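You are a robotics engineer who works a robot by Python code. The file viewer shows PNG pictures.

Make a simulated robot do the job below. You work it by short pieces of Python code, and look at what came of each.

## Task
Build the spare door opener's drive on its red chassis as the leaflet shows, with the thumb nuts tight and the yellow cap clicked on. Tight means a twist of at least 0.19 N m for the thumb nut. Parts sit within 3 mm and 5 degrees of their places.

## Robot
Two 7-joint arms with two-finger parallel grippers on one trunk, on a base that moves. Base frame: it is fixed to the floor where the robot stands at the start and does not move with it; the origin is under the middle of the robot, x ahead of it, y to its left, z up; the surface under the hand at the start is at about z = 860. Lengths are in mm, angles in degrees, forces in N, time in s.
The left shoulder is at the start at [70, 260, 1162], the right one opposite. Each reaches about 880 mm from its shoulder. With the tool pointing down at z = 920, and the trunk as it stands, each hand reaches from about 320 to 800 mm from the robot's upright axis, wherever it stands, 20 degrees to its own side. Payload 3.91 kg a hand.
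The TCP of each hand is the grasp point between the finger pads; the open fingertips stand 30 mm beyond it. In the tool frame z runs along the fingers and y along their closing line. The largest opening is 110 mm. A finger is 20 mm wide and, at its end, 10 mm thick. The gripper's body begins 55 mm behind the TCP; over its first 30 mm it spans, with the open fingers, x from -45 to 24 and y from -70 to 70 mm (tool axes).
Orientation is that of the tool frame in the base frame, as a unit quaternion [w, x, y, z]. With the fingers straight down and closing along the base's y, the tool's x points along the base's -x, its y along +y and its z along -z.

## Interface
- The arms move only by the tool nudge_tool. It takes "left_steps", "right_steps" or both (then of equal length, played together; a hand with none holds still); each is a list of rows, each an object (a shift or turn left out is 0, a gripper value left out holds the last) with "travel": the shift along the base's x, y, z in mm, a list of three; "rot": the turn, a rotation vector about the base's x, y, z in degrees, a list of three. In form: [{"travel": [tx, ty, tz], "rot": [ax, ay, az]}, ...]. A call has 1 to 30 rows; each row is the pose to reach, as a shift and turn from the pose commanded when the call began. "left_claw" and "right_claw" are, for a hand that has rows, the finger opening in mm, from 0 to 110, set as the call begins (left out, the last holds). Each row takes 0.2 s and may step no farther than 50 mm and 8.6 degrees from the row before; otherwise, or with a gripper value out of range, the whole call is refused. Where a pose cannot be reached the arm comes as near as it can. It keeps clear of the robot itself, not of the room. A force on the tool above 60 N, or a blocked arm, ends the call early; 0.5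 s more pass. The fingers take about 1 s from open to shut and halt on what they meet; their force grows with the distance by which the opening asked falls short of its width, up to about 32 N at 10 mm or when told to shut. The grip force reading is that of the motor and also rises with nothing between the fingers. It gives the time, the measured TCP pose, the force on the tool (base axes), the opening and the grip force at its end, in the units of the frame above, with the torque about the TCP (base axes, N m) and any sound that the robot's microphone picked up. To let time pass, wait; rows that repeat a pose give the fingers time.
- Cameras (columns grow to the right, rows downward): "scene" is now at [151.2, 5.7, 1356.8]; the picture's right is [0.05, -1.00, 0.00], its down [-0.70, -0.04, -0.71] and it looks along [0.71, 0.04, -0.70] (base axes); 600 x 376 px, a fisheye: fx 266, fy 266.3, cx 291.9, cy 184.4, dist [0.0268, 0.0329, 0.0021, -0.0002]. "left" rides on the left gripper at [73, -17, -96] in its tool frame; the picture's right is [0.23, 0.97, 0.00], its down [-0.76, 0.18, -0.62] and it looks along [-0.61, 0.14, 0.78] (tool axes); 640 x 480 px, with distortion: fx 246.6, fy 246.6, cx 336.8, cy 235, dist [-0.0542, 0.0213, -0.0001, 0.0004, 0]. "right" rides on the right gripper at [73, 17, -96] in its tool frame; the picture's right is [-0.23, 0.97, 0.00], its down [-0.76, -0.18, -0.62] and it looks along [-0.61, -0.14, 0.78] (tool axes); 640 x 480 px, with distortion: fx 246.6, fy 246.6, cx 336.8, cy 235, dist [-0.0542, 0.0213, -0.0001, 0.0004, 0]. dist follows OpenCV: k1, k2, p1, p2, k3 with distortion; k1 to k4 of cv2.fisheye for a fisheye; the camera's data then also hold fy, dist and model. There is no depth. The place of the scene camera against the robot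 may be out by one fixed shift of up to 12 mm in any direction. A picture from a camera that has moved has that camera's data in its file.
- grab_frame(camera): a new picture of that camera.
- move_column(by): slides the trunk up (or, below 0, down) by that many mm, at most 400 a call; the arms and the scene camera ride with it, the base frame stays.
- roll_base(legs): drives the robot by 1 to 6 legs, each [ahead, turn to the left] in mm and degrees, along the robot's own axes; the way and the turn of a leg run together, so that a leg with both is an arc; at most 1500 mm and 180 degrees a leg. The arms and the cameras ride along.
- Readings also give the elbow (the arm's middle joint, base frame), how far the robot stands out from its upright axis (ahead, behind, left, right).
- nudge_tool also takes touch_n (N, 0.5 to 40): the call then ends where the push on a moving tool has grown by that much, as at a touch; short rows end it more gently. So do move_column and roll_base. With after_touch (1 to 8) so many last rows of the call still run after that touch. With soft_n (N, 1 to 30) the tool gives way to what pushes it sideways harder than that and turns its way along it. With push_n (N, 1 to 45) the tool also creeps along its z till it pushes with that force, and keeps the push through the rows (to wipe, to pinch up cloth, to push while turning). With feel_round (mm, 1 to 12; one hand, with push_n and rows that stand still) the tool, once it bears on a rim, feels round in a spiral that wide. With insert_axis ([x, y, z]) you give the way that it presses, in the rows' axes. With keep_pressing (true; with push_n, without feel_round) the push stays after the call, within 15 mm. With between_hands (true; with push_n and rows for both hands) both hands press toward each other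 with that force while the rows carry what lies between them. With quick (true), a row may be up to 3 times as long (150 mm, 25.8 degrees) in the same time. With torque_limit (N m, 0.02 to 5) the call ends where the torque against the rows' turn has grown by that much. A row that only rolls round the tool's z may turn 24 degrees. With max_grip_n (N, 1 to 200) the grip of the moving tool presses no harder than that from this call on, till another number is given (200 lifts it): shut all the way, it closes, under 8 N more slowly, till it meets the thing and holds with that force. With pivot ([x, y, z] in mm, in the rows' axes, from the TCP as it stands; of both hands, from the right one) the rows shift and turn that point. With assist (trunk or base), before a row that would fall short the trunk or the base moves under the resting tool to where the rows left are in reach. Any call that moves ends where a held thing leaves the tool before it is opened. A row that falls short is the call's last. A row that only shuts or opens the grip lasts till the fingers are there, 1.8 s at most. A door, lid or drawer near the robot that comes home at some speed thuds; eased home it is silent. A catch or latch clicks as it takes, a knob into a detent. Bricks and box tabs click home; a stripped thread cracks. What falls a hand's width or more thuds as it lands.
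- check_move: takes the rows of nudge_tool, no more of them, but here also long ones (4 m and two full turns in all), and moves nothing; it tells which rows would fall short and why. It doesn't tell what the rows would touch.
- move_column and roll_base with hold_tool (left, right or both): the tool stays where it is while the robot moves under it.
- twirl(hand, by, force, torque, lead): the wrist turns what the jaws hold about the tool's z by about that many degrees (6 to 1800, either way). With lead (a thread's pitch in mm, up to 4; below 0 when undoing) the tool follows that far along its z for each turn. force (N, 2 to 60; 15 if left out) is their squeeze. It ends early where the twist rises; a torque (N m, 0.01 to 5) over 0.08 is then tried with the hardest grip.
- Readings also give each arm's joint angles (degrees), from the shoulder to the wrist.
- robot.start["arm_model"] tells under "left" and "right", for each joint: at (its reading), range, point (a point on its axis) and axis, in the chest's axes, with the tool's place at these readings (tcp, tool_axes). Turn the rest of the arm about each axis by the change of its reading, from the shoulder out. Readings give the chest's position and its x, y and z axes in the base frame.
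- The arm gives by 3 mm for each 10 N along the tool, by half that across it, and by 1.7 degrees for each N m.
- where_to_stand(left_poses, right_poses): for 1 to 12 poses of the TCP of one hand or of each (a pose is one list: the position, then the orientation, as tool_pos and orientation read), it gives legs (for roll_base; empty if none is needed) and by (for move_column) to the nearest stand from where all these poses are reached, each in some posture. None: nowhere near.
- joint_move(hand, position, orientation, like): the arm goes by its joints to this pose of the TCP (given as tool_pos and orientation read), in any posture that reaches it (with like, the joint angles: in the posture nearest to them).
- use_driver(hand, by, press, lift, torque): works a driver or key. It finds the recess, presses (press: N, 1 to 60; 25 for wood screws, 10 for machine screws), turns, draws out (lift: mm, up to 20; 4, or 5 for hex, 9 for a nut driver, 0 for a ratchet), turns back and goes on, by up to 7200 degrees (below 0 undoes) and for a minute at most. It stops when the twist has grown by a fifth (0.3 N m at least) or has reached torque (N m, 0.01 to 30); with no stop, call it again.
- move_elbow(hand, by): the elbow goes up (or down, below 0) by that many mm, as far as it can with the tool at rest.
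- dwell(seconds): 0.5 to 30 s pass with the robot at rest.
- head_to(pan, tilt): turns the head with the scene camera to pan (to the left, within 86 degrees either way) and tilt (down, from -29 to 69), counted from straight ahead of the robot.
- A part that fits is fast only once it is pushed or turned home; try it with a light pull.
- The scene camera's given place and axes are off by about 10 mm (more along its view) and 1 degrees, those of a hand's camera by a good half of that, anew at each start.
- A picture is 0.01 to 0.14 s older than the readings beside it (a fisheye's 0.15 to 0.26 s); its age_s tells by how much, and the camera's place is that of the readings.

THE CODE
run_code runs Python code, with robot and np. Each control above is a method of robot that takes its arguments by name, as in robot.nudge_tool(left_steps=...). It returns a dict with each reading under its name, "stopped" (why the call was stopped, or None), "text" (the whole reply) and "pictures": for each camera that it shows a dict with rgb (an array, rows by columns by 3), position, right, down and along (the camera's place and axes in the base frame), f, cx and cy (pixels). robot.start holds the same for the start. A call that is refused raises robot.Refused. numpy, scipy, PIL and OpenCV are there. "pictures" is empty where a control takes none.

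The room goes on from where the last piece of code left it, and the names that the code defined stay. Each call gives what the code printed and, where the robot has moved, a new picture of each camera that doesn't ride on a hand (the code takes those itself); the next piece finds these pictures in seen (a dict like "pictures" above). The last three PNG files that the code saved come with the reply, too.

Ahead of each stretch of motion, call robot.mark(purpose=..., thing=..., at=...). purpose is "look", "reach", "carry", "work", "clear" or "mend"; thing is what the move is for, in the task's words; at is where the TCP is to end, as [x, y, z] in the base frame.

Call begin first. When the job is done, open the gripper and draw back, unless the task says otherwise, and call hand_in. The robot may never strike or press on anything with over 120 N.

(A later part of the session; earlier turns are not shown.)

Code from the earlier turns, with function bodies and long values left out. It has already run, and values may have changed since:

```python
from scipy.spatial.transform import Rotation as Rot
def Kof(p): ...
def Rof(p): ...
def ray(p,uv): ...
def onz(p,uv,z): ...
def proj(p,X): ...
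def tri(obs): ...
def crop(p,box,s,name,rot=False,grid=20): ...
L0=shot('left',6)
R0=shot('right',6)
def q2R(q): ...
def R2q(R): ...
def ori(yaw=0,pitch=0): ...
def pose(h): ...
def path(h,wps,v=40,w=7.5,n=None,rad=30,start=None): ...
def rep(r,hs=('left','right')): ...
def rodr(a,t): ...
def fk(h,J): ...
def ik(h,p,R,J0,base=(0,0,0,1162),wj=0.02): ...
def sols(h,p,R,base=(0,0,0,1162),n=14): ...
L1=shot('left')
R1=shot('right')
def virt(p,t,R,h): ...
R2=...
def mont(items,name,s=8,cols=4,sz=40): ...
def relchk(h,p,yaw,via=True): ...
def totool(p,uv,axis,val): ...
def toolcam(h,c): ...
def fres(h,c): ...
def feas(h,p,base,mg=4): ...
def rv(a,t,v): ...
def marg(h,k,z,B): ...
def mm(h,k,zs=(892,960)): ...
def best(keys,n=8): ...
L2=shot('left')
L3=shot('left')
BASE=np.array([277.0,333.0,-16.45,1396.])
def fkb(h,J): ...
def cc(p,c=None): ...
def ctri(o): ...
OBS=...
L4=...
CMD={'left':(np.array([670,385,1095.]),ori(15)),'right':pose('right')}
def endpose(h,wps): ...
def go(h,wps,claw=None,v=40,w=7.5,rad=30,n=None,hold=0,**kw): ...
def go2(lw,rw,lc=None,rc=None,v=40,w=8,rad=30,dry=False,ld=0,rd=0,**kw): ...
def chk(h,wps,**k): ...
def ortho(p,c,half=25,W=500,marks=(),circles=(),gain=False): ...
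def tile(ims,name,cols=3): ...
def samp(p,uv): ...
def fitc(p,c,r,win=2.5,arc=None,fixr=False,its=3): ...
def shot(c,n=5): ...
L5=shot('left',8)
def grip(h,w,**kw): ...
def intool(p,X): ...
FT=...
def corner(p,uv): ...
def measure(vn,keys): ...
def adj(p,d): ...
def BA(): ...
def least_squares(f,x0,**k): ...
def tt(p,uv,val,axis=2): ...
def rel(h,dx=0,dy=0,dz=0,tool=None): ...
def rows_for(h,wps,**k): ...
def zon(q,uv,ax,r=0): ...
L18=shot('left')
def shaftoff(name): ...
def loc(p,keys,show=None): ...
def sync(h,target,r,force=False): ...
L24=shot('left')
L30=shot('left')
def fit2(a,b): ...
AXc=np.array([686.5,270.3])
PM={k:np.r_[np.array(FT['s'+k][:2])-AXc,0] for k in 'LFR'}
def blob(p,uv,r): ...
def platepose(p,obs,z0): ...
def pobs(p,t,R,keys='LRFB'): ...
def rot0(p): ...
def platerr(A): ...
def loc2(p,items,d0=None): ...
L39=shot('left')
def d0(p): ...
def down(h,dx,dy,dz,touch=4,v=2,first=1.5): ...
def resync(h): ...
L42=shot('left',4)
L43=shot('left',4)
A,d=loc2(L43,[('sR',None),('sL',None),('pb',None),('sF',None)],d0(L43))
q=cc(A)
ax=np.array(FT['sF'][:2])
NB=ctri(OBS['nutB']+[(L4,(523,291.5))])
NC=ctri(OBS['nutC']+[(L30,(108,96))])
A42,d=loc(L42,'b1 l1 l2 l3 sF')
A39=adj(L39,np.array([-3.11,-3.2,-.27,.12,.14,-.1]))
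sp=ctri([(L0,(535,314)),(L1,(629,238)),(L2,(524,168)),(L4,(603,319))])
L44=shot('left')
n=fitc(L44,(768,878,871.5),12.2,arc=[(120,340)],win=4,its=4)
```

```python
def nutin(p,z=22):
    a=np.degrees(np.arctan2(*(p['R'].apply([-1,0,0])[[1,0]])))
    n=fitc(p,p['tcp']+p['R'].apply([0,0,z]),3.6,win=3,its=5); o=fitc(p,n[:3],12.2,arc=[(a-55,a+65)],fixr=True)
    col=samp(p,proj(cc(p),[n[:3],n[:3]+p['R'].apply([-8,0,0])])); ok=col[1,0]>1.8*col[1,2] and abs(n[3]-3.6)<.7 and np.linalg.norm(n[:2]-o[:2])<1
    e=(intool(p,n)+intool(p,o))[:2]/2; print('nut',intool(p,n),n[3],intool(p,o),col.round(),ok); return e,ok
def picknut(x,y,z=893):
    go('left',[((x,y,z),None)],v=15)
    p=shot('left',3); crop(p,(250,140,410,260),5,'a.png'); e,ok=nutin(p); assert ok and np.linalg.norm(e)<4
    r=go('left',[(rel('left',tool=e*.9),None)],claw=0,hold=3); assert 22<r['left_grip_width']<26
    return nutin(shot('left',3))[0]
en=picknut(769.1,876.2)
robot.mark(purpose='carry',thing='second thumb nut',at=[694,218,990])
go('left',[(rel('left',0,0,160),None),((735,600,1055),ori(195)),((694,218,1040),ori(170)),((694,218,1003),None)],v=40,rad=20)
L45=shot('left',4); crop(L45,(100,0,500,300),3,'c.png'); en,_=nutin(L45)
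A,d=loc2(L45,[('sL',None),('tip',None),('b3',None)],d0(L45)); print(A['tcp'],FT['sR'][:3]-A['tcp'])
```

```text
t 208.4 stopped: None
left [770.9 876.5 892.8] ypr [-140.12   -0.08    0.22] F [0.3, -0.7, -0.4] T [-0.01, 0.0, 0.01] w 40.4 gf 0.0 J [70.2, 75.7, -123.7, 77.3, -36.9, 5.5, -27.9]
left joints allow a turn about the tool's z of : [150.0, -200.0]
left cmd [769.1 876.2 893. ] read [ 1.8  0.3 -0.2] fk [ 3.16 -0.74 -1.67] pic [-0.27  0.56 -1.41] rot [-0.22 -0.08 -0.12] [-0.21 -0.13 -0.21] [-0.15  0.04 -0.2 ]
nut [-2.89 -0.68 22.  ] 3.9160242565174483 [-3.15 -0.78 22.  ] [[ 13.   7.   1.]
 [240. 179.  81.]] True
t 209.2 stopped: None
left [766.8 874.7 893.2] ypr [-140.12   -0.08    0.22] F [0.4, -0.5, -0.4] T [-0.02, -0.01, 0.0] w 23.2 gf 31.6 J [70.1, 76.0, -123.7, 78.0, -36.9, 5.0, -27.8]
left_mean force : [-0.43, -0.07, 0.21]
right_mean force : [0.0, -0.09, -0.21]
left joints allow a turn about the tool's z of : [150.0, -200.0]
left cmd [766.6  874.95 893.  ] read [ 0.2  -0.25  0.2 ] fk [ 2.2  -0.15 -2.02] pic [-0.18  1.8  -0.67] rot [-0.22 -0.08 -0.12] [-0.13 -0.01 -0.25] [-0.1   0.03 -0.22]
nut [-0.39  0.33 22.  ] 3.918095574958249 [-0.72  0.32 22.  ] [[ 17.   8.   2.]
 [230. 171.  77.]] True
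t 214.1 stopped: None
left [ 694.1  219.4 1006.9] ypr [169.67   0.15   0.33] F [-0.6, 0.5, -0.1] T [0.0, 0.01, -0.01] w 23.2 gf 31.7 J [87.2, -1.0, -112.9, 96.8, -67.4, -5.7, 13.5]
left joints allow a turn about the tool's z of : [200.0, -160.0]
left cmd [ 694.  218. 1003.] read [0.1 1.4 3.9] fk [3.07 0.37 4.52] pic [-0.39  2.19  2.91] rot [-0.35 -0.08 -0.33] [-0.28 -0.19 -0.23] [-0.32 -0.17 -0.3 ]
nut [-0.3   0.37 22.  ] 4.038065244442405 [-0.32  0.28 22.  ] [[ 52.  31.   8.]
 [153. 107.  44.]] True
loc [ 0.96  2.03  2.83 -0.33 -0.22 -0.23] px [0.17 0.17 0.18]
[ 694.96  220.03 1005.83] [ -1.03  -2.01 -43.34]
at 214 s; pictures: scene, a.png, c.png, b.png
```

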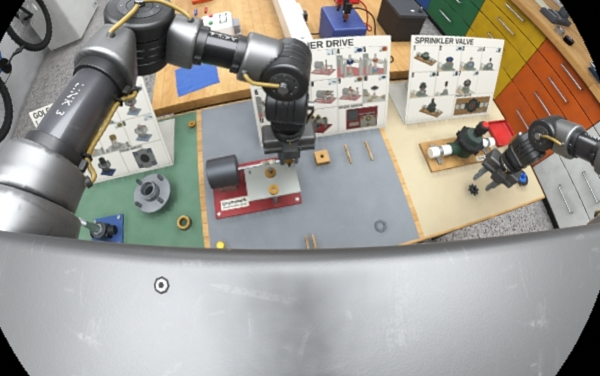

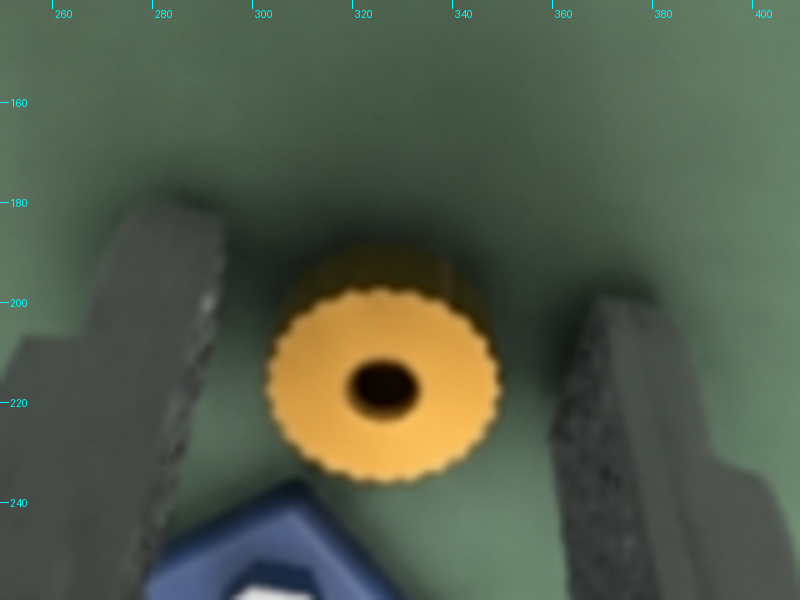

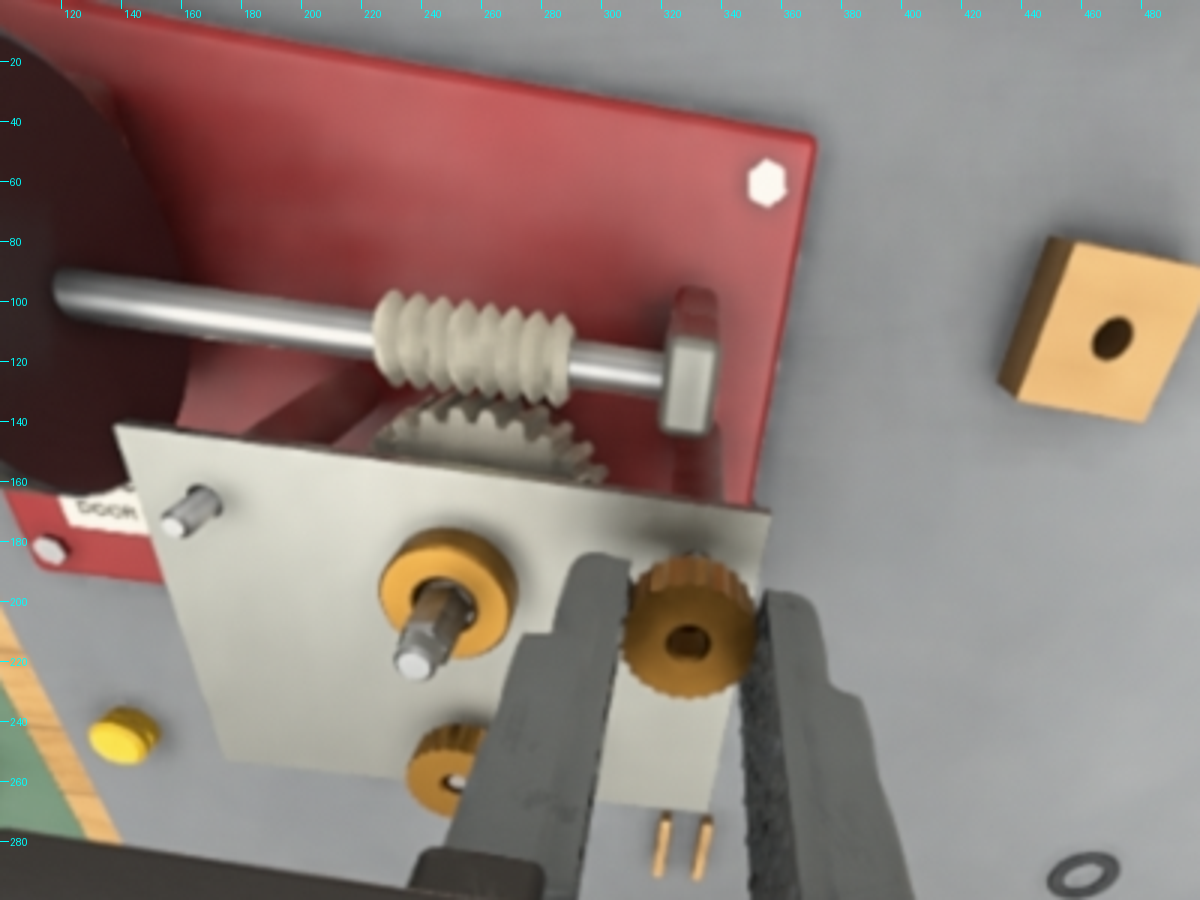

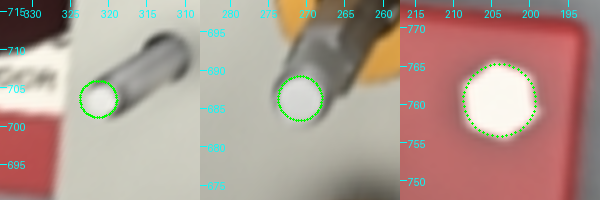

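```python
def nuterr(k,feats):
    p=shot('left',3); A,d=loc2(p,[(f,None) for f in feats],d0(p)); e=(FT[k][:3]-A['tcp']-A['R'].apply([0,0,34]))[:2]; print('err',e,'z',A['tcp'][2]); crop(p,(280,150,380,250),6,'a.png',grid=10); return e,A['tcp'][2]
go('left',[(rel('left',-1,-1.6,-5.5),None)],n=2)
e,z=nuterr('sR',['sL','tip','b3'])
assert np.linalg.norm(e)<2.2
down('left',e[0]*.85,e[1]*.85,-16)
e,z=nuterr('sR',['sL','tip','b3'])
```

```text
t 214.8 stopped: None
left [ 693.1  218.4 1000.7] ypr [169.79   0.13   0.22] F [0.1, -0.1, -0.8] T [-0.01, -0.02, 0.0] w 23.2 gf 32.6 J [86.4, -1.4, -113.3, 95.9, -67.0, -6.1, 13.1]
left joints allow a turn about the tool's z of : [200.0, -160.0]
left cmd [693.  216.4 997.5] read [0.1 2.  3.2] fk [2.66 0.26 3.11] pic [-0.99  2.32  1.78] rot [-0.24 -0.09 -0.21] [-0.28 -0.1  -0.18] [-0.14 -0.1  -0.17]
loc [ 0.71  2.03  2.41 -0.26 -0.16 -0.15] px [0.2  0.23 0.16]
err [ 0.12 -0.25] z 999.9062557549869
t 216.1 stopped: stopped in row 4 (left hand): the force on the tool changed by as much as was asked; the commanded pose now lies on the row's line, as far along as the tool got
left [691.9 215.7 997.2] ypr [169.67   0.13   0.22] F [0.3, -0.5, 0.2] T [0.03, 0.05, 0.0] w 23.2 gf 31.8 J [85.9, -1.6, -113.5, 95.3, -66.8, -6.3, 12.6]
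left joints allow a turn about the tool's z of : [200.0, -160.0]
stopped in row 4 (left hand) : the force on the tool changed by as much as was asked; the commanded pose now lies on the row's line, as far along as the tool got
left resync, off by [-1.21 -0.49 15.7 ] 0.4
went -3.8139765198845907
left cmd [693.11 216.19 993.69] read [-1.21 -0.49  3.51] fk [ 2.03 -0.39  2.8 ] pic [-1.3   2.4   2.89] rot [-0.24 -0.09 -0.33] [-0.26 -0.02 -0.32] [-0.08 -0.1  -0.3 ]
loc [ 0.62  1.02  2.07 -0.19 -0.14 -0.3 ] px [0.31 0.41 0.15]
err [0.12 0.93] z 995.7563483632819
at 216 s; pictures: scene, b.png, a.png
```

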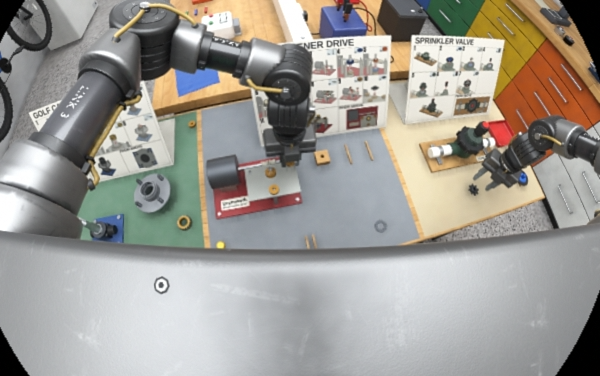

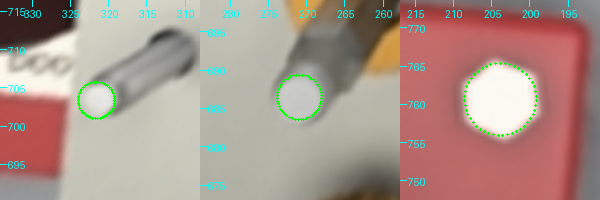

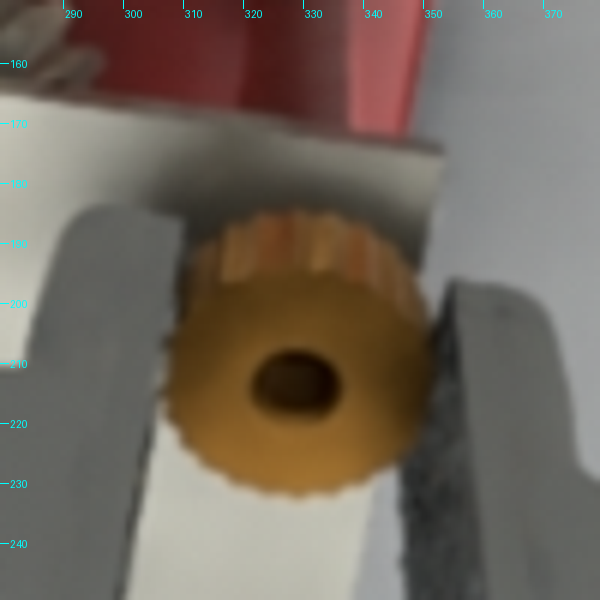

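```python
down('left',.1,1.1,-12,first=-.5)
e,z=nuterr('sR',['sL','tip','b3'])
```

```text
t 217.3 stopped: stopped in row 4 (left hand): the force on the tool changed by as much as was asked; the commanded pose now lies on the row's line, as far along as the tool got
left [692.2 218.7 993.8] ypr [169.67   0.15   0.33] F [-2.3, 0.1, -1.3] T [0.0, 0.1, -0.03] w 23.2 gf 31.9 J [85.7, -1.4, -113.6, 95.2, -66.7, -6.5, 12.5]
left joints allow a turn about the tool's z of : [200.0, -160.0]
stopped in row 4 (left hand) : the force on the tool changed by as much as was asked; the commanded pose now lies on the row's line, as far along as the tool got
left resync, off by [-1.01  1.41 12.11] 0.5
went -2.593358595508221
left cmd [693.21 217.29 991.09] read [-1.01  1.41  2.71] fk [ 3.   -0.24  3.6 ] pic [-1.2   2.06  2.84] rot [-0.35 -0.08 -0.33] [-0.27 -0.05 -0.13] [-0.14  0.02 -0.27]
loc [ 0.03  1.19  2.78 -0.29 -0.09 -0.23] px [0.21 0.31 0.13]
err [ 0.63 -0.28] z 993.8775286656543
at 217 s; pictures: scene, b.png, a.png
```

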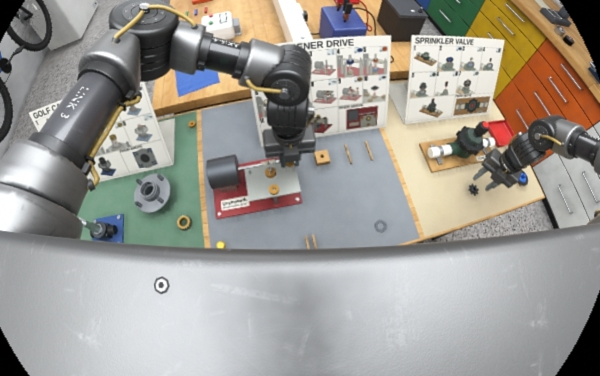

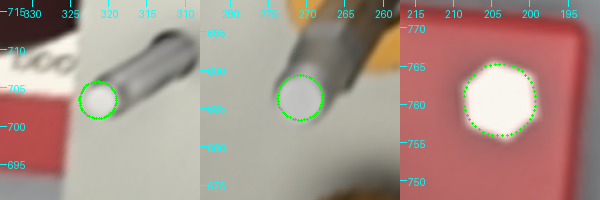

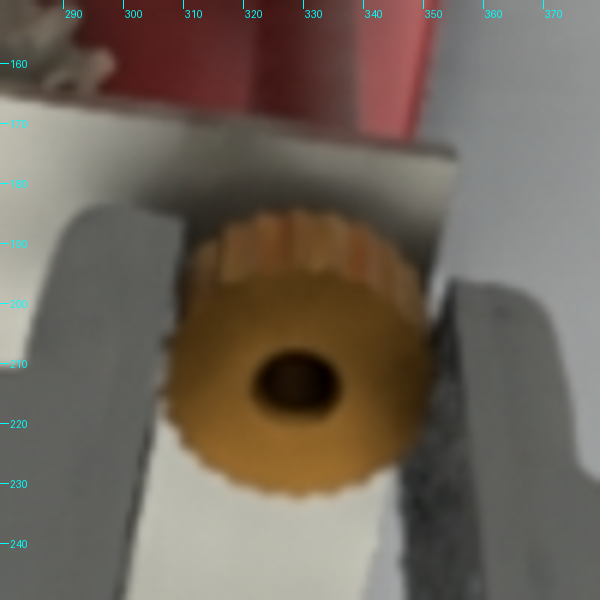

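```python
down('left',-.5,0,-8,touch=7,v=1.5,first=.3)
e,z=nuterr('sR',['sL','tip','b3'])
```

```text
t 219.6 stopped: stopped in row 6 (left hand): the force on the tool changed by as much as was asked; the commanded pose now lies on the row's line, as far along as the tool got
left [691.9 219.1 989.6] ypr [169.79   0.12   0.1 ] F [-1.1, 0.5, -0.4] T [-0.02, -0.01, 0.01] w 23.2 gf 32.5 J [85.1, -1.6, -113.9, 94.8, -66.5, -7.0, 12.3]
left joints allow a turn about the tool's z of : [200.0, -160.0]
stopped in row 6 (left hand) : the force on the tool changed by as much as was asked; the commanded pose now lies on the row's line, as far along as the tool got
left resync, off by [-0.81  1.81  6.51] 0.3
went -4.665332376957963
left cmd [692.71 217.29 986.43] read [-0.81  1.81  3.17] fk [ 2.2  -0.31  3.14] pic [-0.8   2.27  0.7 ] rot [-0.12 -0.1  -0.21] [-0.23 -0.11 -0.16] [-0.07 -0.22 -0.18]
loc [ 0.03  1.44  1.82 -0.23 -0.21 -0.17] px [0.34 0.42 0.18]
err [ 1.07 -0.57] z 988.2425595049854
at 220 s; pictures: scene, b.png, a.png
```

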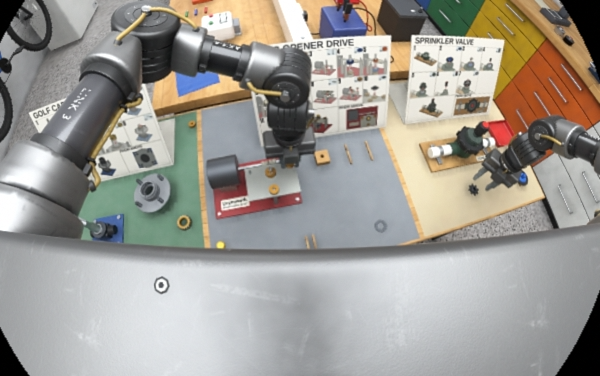

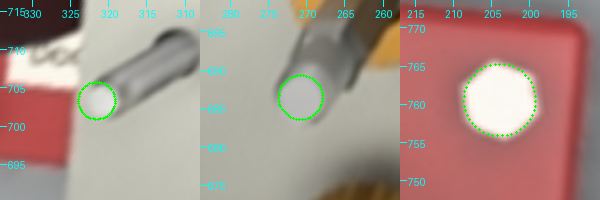

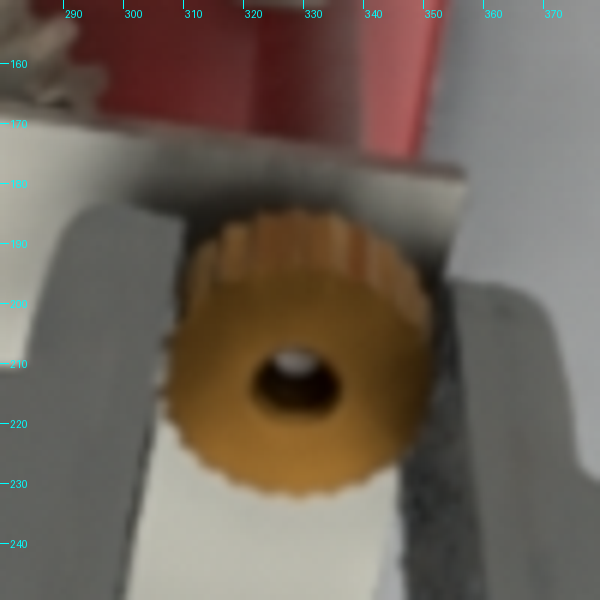

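```python
robot.mark(purpose='work',thing='second thumb nut',at=[693,218,985])
r=rep(robot.twirl(hand='left',by=1800,force=15,torque=.3,lead=1.0),('left',)); resync('left')
L46=shot('left',4); crop(L46,(140,100,480,300),4,'a.png')
```

```text
t 287.2 stopped: the twist at the wrist rose to the torque asked for
left [694.5 216.7 983.8] ypr [144.98   0.29  -0.21] F [0.3, 0.1, -0.3] T [-0.01, -0.04, 0.0] w 37.5 gf 0.0 J [73.6, 1.2, -97.1, 90.4, -82.7, -16.7, -19.3]
left_mean force : [0.3, 0.43, 0.11]
right_mean force : [0.1, 0.21, -0.38]
fingers rolled : 1458.0
strokes : 12
left cmd [694.37 217.06 984.42] read [ 0.13 -0.36 -0.62] fk [ 2.77 -0.64 -0.48] pic [-1.71  0.55 -0.13] rot [0. 0. 0.] [-0.03  0.1   0.09] [0.13 0.05 0.07]
at 287 s; pictures: scene, a.png
```

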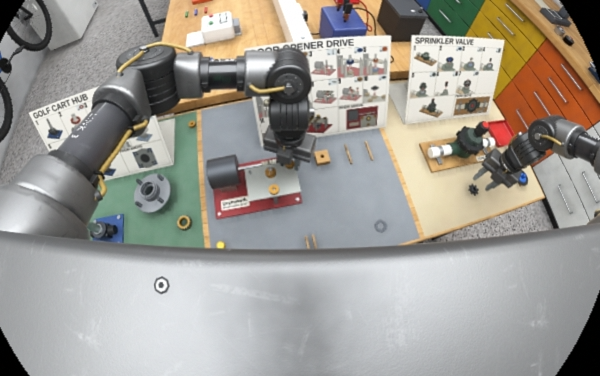

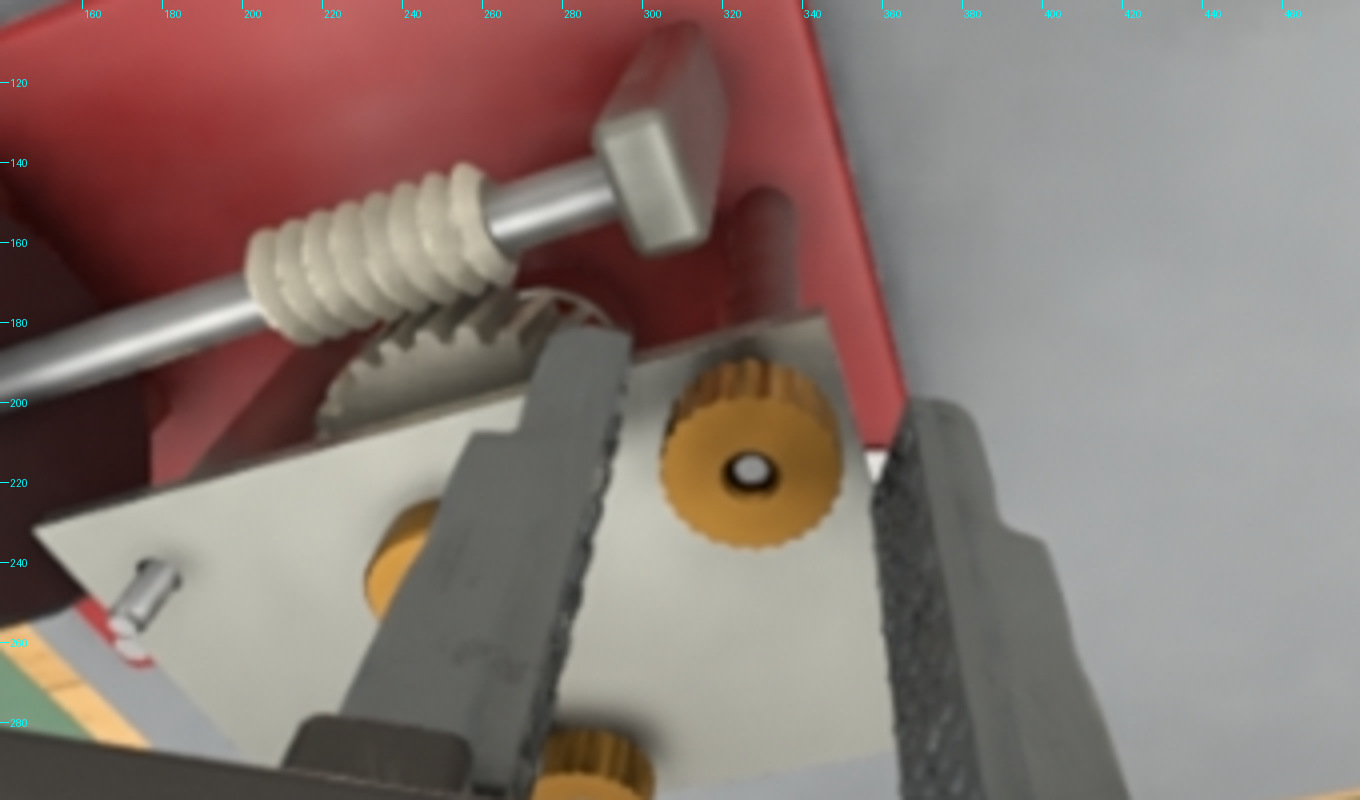

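```python
print(onz(cc(L30),[(133,256),(0,78)],860),onz(cc(L24),[(437,268),(272,284)],860))
CMD['left']=(CMD['left'][0],CMD['left'][1])
WC=[(rel('left',0,0,55),None),((880,420,1035),ori(90)),((965,470,975),ori(85)),((983,476,930),None)]
chk('left',WC+[((983,476,893),None)],v=35,rad=20)
J,e,_=ik('left',(983,476,893),ori(85),np.array([75,14,-125,35,-52,20,-130.]),BASE);print(J,e,[ (Rot.from_euler('z',BASE[2],degrees=True).apply(p)+BASE[[0,1,3]]).round() for p in fk('left',J)[2][3:]])
```

```text
[[851.28 556.33 860.  ]
 [996.91 540.53 860.  ]] [[ 851.78  563.16  860.  ]
 [1012.66  538.18  860.  ]]
16 every row is in reach
[  74.36   15.24 -128.48   34.3   -50.56   23.23 -135.69] 0.0022062313847403883 [array([ 777.,  536., 1278.]), array([ 960.,  456., 1154.]), array([ 983.,  476., 1083.]), array([ 983.,  476., 1028.])]
at 287 s; pictures: scene
```

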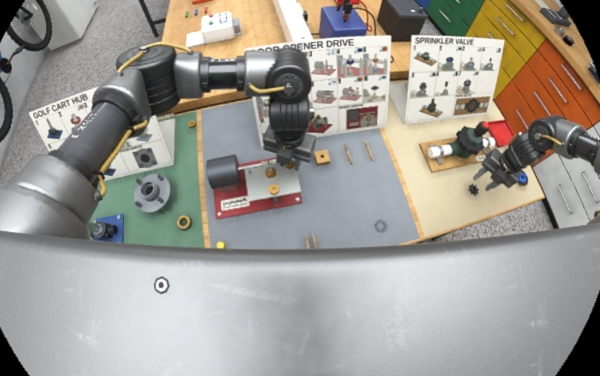

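```python
robot.mark(purpose='reach',thing='third thumb nut',at=[983,476,893])
go('left',[(rel('left',0,0,55),None),((880,415,1035),ori(90)),((965,465,980),ori(85)),((981,472,928),None)],claw=40,v=32,rad=20)
L47=shot('left'); crop(L47,(0,0,640,340),2,'a.png',grid=50); n=fitc(L47,(983,476,871.5),12.2,arc=[(-20,190)],win=4,its=4); print(n,fitc(L47,n[:3],3.6,win=1.5))
```

```text
t 290.9 stopped: None
left [982.1 472.1 926.1] ypr [85.06 -0.4   0.1 ] F [0.4, 0.9, -0.4] T [-0.01, 0.01, 0.0] w 40.4 gf 0.0 J [79.0, 17.8, -126.8, 41.9, -53.6, 20.5, -134.0]
left joints allow a turn about the tool's z of : [50.0, -360.0]
left cmd [981. 472. 928.] read [ 1.1  0.1 -1.9] fk [ 3.81 -0.   -1.66] pic [ 1.39  2.23 -3.16] rot [0.41 0.06 0.06] [0.24 0.11 0.13] [0.33 0.06 0.1 ]
[983.95 476.99 871.5   12.56   0.09] [984.11 476.42 871.5    3.49   0.13]
at 291 s; pictures: scene, a.png
```

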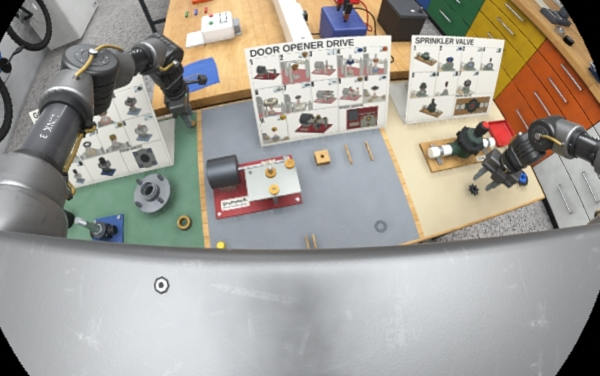

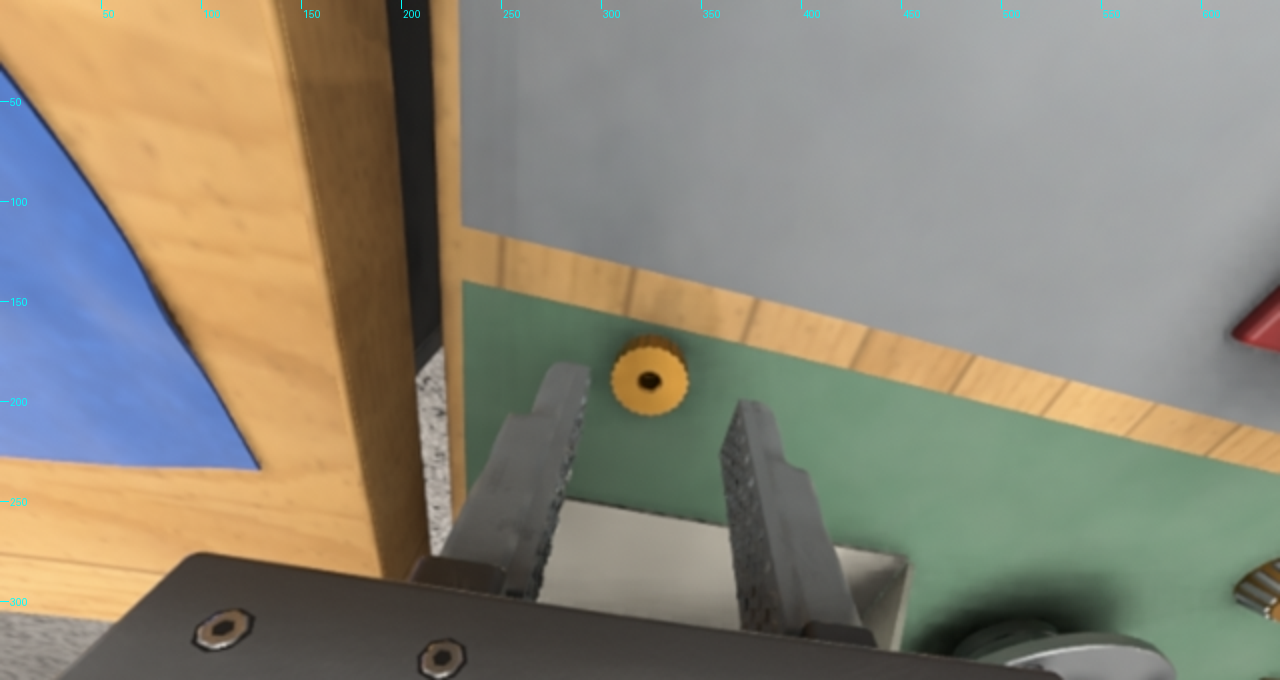

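```python
en=picknut(983.8,476,895.3)
robot.mark(purpose='carry',thing='third thumb nut',at=[703.5,321,990])
go('left',[(rel('left',-8,-8,60),None),((890,415,1035),ori(100)),((703.5,321.2,1035),ori(170)),((703.5,321.2,1003),None)],v=35,rad=18,w=8.4)
L48=shot('left',4); crop(L48,(200,0,600,300),3,'c.png'); en,_=nutin(L48)
A,d=loc2(L48,[('sR',None),('tip',None),('b3',None)],d0(L48)); print(A['tcp'],FT['sL'][:3]-A['tcp'])
```

```text
t 291.8 stopped: None
left [982.4 476.4 893.7] ypr [85.06 -0.32  0.01] F [0.1, -0.2, -0.2] T [-0.03, 0.0, -0.01] w 40.4 gf 0.0 J [74.2, 13.9, -130.2, 32.1, -50.3, 25.2, -135.3]
left joints allow a turn about the tool's z of : [50.0, -320.0]
left cmd [983.8 476.  895.3] read [-1.4  0.4 -1.6] fk [ 2.1  -2.19 -1.42] pic [-0.25  0.39 -3.69] rot [ 0.32 -0.01  0.06] [0.28 0.04 0.1 ] [0.3  0.1  0.08]
nut [-1.26 -1.45 22.  ] 3.4516519036697435 [-1.94 -1.55 22.  ] [[ 24.  15.   2.]
 [156. 109.  44.]] True
t 292.7 stopped: None
left [984.8 477.2 892.8] ypr [85.22  0.09  0.24] F [-1.3, 0.3, 0.6] T [-0.01, 0.02, -0.02] w 23.6 gf 31.6 J [74.2, 14.1, -130.5, 31.6, -50.0, 26.0, -135.6]
left_mean force : [-0.03, 0.16, 0.97]
right_mean force : [-0.13, 0.03, 0.28]
left joints allow a turn about the tool's z of : [50.0, -320.0]
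left cmd [985.27 477.32 895.3 ] read [-0.47 -0.12 -2.5 ] fk [ 2.51 -0.29 -0.47] pic [-0.09  1.04 -2.12] rot [-0.07  0.25  0.22] [-0.02  0.09  0.13] [-0.01  0.    0.1 ]
nut [ 1.42  0.22 22.  ] 3.439776718735914 [ 0.58  0.15 22.  ] [[ 23.  15.   2.]
 [158. 111.  46.]] True
t 296.3 stopped: None
left [ 703.6  323.3 1002.7] ypr [169.79   0.12   0.1 ] F [0.7, 0.0, -0.2] T [0.0, 0.01, 0.01] w 23.6 gf 32.1 J [85.7, 14.4, -112.8, 111.9, -69.2, -12.6, 12.3]
left joints allow a turn about the tool's z of : [190.0, -160.0]
left cmd [ 703.5  321.2 1003. ] read [ 0.1  2.1 -0.3] fk [2.4  1.38 0.15] pic [-1.56  4.21 -0.81] rot [-0.12 -0.1  -0.21] [ 0.06 -0.04 -0.18] [ 0.16  0.   -0.16]
nut [ 0.88  0.19 22.  ] 3.921471181276386 [ 0.98  0.2  22.  ] [[ 51.  33.  11.]
 [164. 118.  50.]] True
loc [ 0.65  2.62 -0.81  0.1   0.   -0.14] px [0.2  0.06 0.21]
[ 704.15  323.82 1002.19] [ -0.67  -2.63 -39.69]
at 296 s; pictures: scene, a.png, c.png, b.png
```

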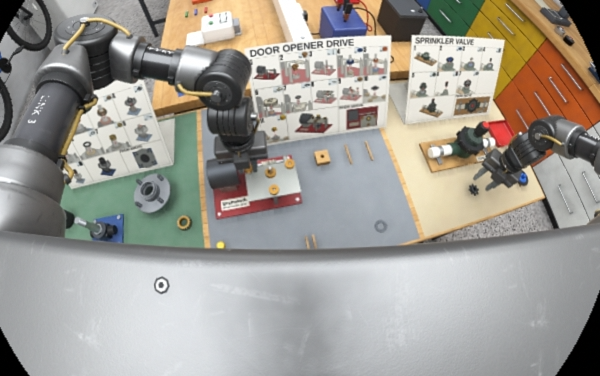

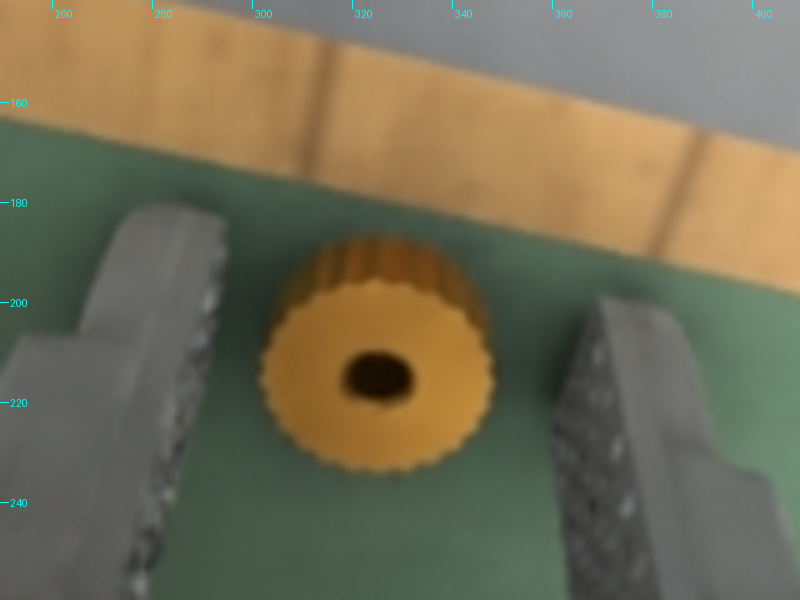

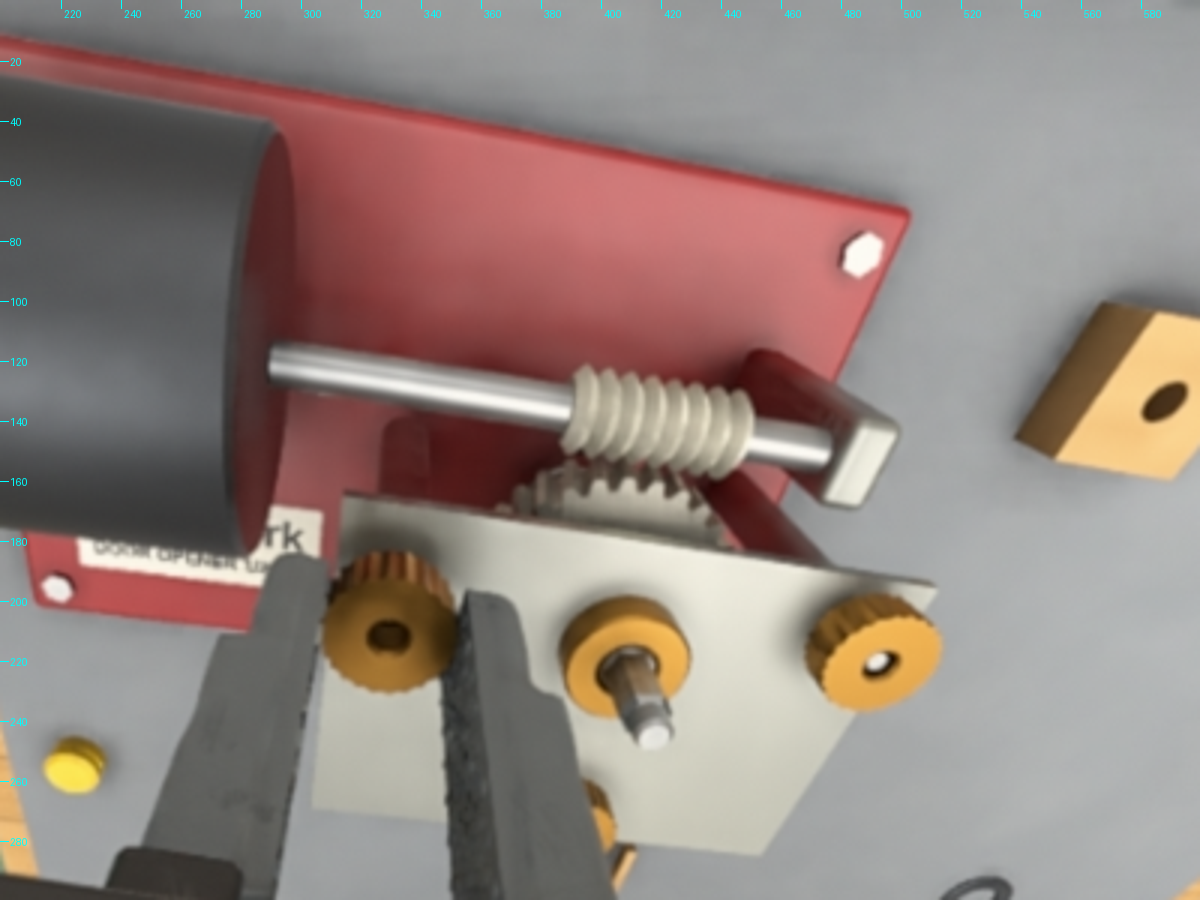

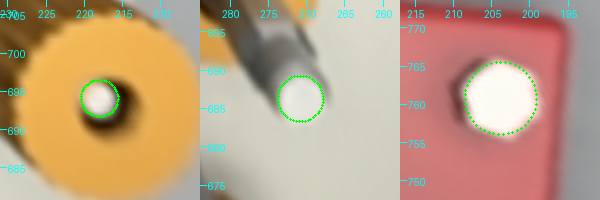

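```python
off=ori(170).apply([1.2,.1,0])[:2]
go('left',[(rel('left',-1.4,-1.6,-3.5),None)],n=2)
e,z=nuterr('sL',['sR','tip','b3']); e=e-off; print(e)
assert np.linalg.norm(e)<2.2
down('left',e[0]*.8,e[1]*.8,-14,touch=6)
e,z=nuterr('sL',['sR','tip','b3']); print(e-off)
```

```text
t 297.2 stopped: None
left [701.9 320.2 998.5] ypr [169.67  -0.01  -0.11] F [0.2, 0.5, -0.5] T [0.01, -0.01, 0.0] w 23.6 gf 31.6 J [85.2, 13.9, -113.0, 111.2, -69.0, -12.9, 12.1]
left joints allow a turn about the tool's z of : [190.0, -160.0]
left cmd [702.1 319.6 999.5] read [-0.2  0.6 -1. ] fk [ 2.85  0.53 -0.62] pic [-0.43  1.63 -2.11] rot [ 0.11 -0.01 -0.33] [ 0.1  -0.05 -0.22] [ 0.17 -0.08 -0.24]
loc [ 0.68  1.16 -1.07  0.18  0.   -0.22] px [0.17 0.05 0.15]
err [0.71 0.32] z 998.4256390110507
[-0.46  0.63]
t 299.2 stopped: stopped in row 7 (left hand): the force on the tool changed by as much as was asked; the commanded pose now lies on the row's line, as far along as the tool got
left [700.7 321.6 990. ] ypr [169.67  -0.01  -0.11] F [-0.2, 0.1, 0.6] T [0.0, 0.0, 0.01] w 23.6 gf 32.5 J [84.2, 13.9, -113.3, 110.4, -68.6, -13.7, 11.3]
left joints allow a turn about the tool's z of : [190.0, -160.0]
stopped in row 7 (left hand) : the force on the tool changed by as much as was asked; the commanded pose now lies on the row's line, as far along as the tool got
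left resync, off by [-1.03  1.5   4.5 ] 0.3
went -8.192505835007182
left cmd [701.73 320.1  991.31] read [-1.03  1.5  -1.31] fk [ 2.82  0.48 -0.31] pic [-0.55  2.29 -2.76] rot [ 0.11 -0.01 -0.33] [ 0.08 -0.03 -0.23] [ 0.29 -0.02 -0.13]
loc [ 0.71  1.75 -1.11  0.2   0.05 -0.2 ] px [0.25 0.11 0.18]
err [ 1.07 -0.78] z 990.1982834680811
[-0.1  -0.47]
at 299 s; pictures: scene, b.png, a.png
```

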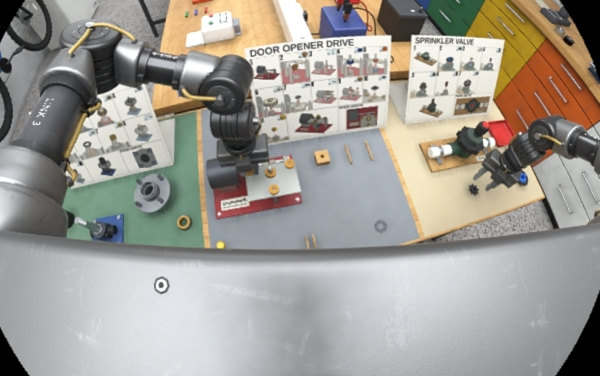

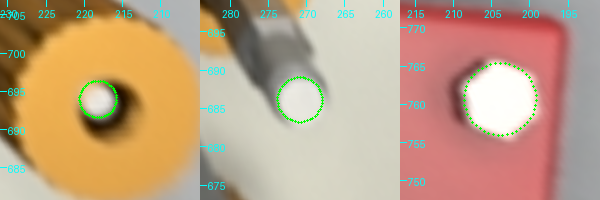

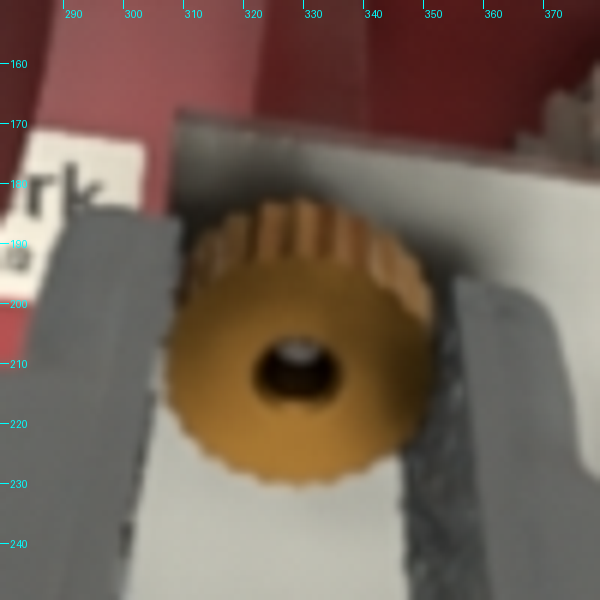

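```python
robot.mark(purpose='work',thing='third thumb nut',at=[703,321,986])
r=rep(robot.twirl(hand='left',by=1800,force=15,torque=.3,lead=1.0),('left',)); resync('left')
L49=shot('left',4); crop(L49,(180,100,540,300),4,'a.png')
R28=shot('right',5)
sp,e=ctri([(R28,(338,185.7)),(R0,(127.3,183)),(R1,(12,50.5))]);print(sp,e)
tile([ortho(R28,sp,24),ortho(R28,sp-[0,0,6],24)],'b.png')
```

```text
t 368.8 stopped: the twist at the wrist rose to the torque asked for
left [703.8 321.1 985.2] ypr [-111.19   -0.09   -0.06] F [-0.1, 0.0, 0.3] T [-0.01, 0.01, 0.0] w 38.3 gf 0.0 J [72.4, 16.9, -95.9, 107.7, -84.5, -19.2, 85.9]
left_mean force : [0.12, 0.32, -0.17]
right_mean force : [-0.07, -0.06, 0.18]
fingers rolled : 1474.0
strokes : 12
left cmd [703.48 321.07 986.62] read [ 0.32  0.03 -1.42] fk [ 2.58 -1.03  0.32] pic [-0.46 -0.24 -1.36] rot [0. 0. 0.] [ 0.04  0.11 -0.09] [ 0.06  0.17 -0.23]
right cmd [ 485.31 -351.91  935.  ] read [ 1.99 -3.39  2.  ] fk [ 5.92 -2.95  2.54] pic [ 2.5  -1.25  1.14] rot [0.16 0.04 0.41] [ 0.24 -0.08  0.38] [ 0.2  -0.05  0.31]
[ 483.69 -347.72  871.79] [array([-3.9, -1.3]), array([-0.3, -0.2]), array([-3. , -2.8])]
at 369 s; pictures: scene, a.png, b.png
```

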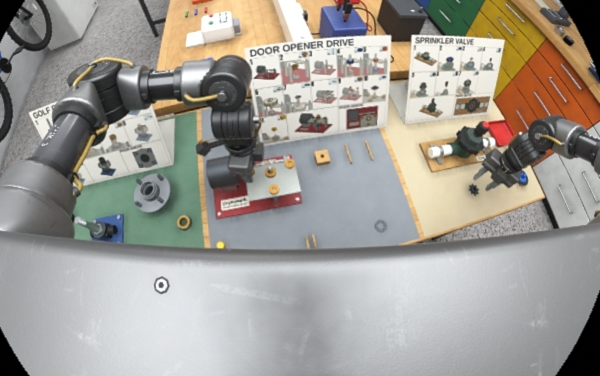

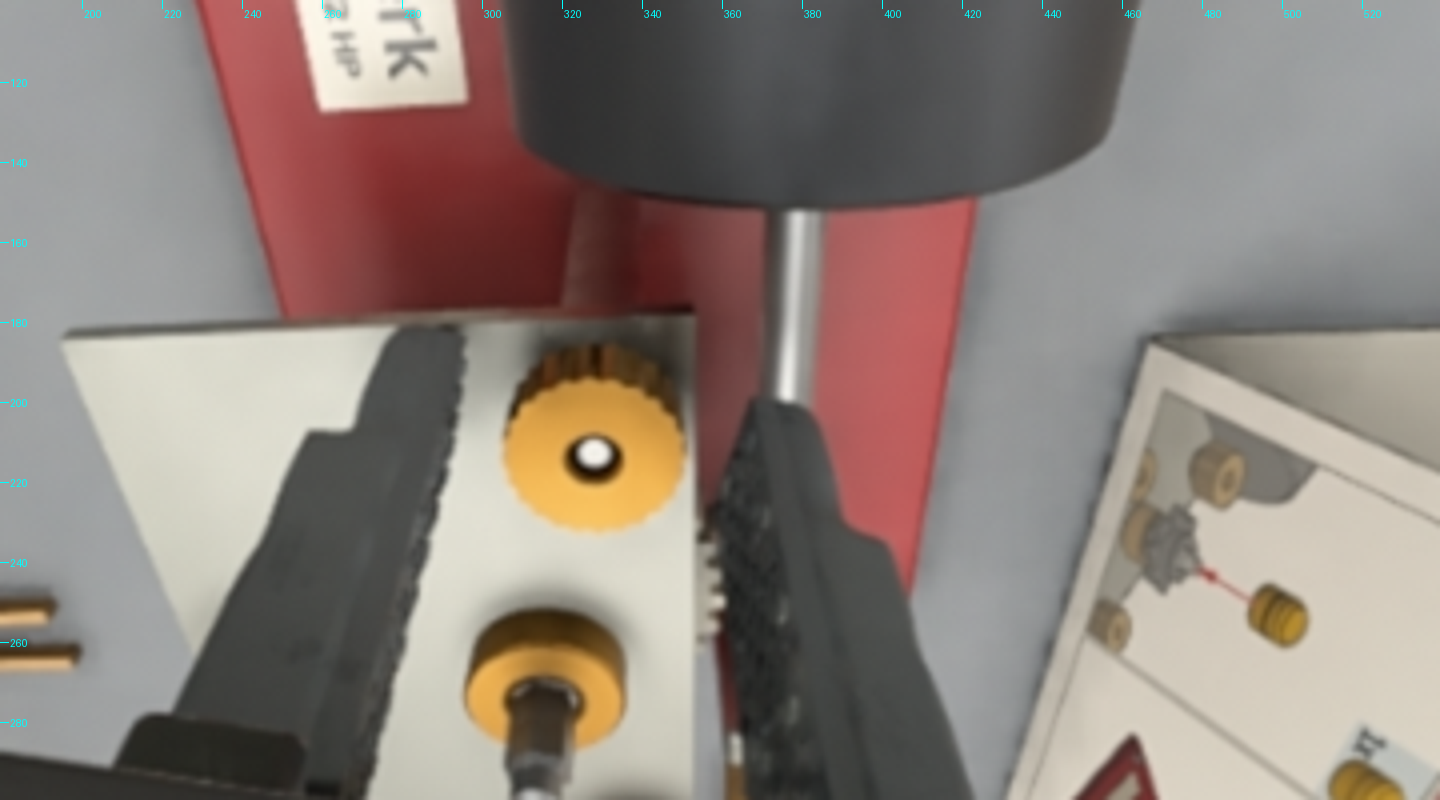

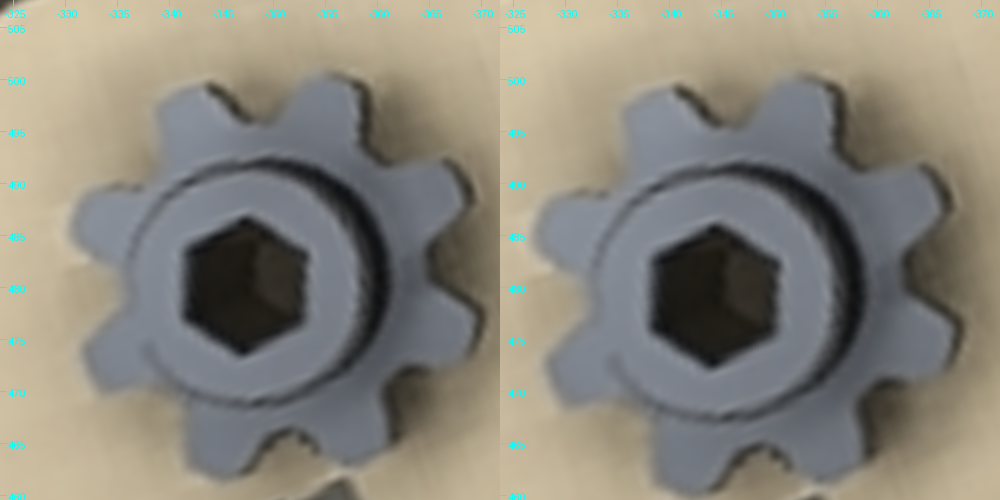

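```python
A49,d=loc(L49,'sL l1 l4'); 
CP=ctri(OBS['cap']+[(L4,(438,59)),(L18,(407.5,27.5)),(L5,(428,205))]);print(CP);CP=CP[0]
LW=[(rel('left',0,0,40),None),((610,410,1000),ori(205)),((CP[0],CP[1],930),ori(190))]
RW=[((480.3,-347.2,915),None),((480.3,-347.2,899),None)]
go2(LW,RW,dry=True,v=25,rad=15)
tile([ortho(A39,(686.2,270.8,974),10,gain=True),ortho(A49,(686.2,270.8,974),10,gain=True),ortho(L46,(686.2,270.8,974),14,gain=True)],'c.png')
robot.mark(purpose='reach',thing='sprocket (right hand) and yellow cap (left hand)',at=[480,-347,898])
go2(LW,RW,lc=36,rc=35,v=25,rad=15,rd=4)
L50=shot('left');R29=shot('right'); crop(L50,(250,120,410,260),5,'a.png');crop(R29,(250,140,410,270),6,'b.png')
```

```text
loc [ 0.36  0.57 -0.34 -0.05  0.16  0.01] px [0.15 0.43 0.44]
(array([561.42, 453.22, 870.23]), [array([0.4, 0.6]), array([-0.7,  0.8]), array([-0.4, -0.3]), array([-0.7, -0.6]), array([ 2. , -1.1])])
11 every row is in reach
t 371.4 stopped: None
left [560.7 450.2 931.8] ypr [-170.24    0.02   -0.23] F [-0.3, -0.3, -0.1] T [0.02, 0.01, 0.0] w 35.2 gf 0.1 J [71.1, 18.0, -127.9, 135.0, -70.2, -43.0, 51.7]
right [ 484.7 -348.9  900.4] ypr [120.41  -0.16  -0.04] F [-0.3, -0.7, -0.2] T [-0.03, -0.01, -0.02] w 34.6 gf 0.1 J [76.3, 67.1, -123.9, 79.9, -43.2, 2.3, -31.5]
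left joints allow a turn about the tool's z of : [220.0, -120.0]
right joints allow a turn about the tool's z of : [210.0, -140.0]
left cmd [561.42 453.22 930.  ] read [-0.72 -3.02  1.8 ] fk [ 1.66 -2.65  3.62] pic [-1.43 -0.06  1.49] rot [ 0.23  0.02 -0.24] [ 0.25  0.06 -0.23] [ 0.3   0.03 -0.23]
right cmd [ 480.3 -347.2  899. ] read [ 4.4 -1.7  1.4] fk [ 8.07 -1.85  4.38] pic [ 3.24 -0.2   2.1 ] rot [0.16 0.04 0.41] [ 0.25 -0.06  0.44] [ 0.33 -0.04  0.44]
at 371 s; pictures: scene, c.png, a.png, b.png
```

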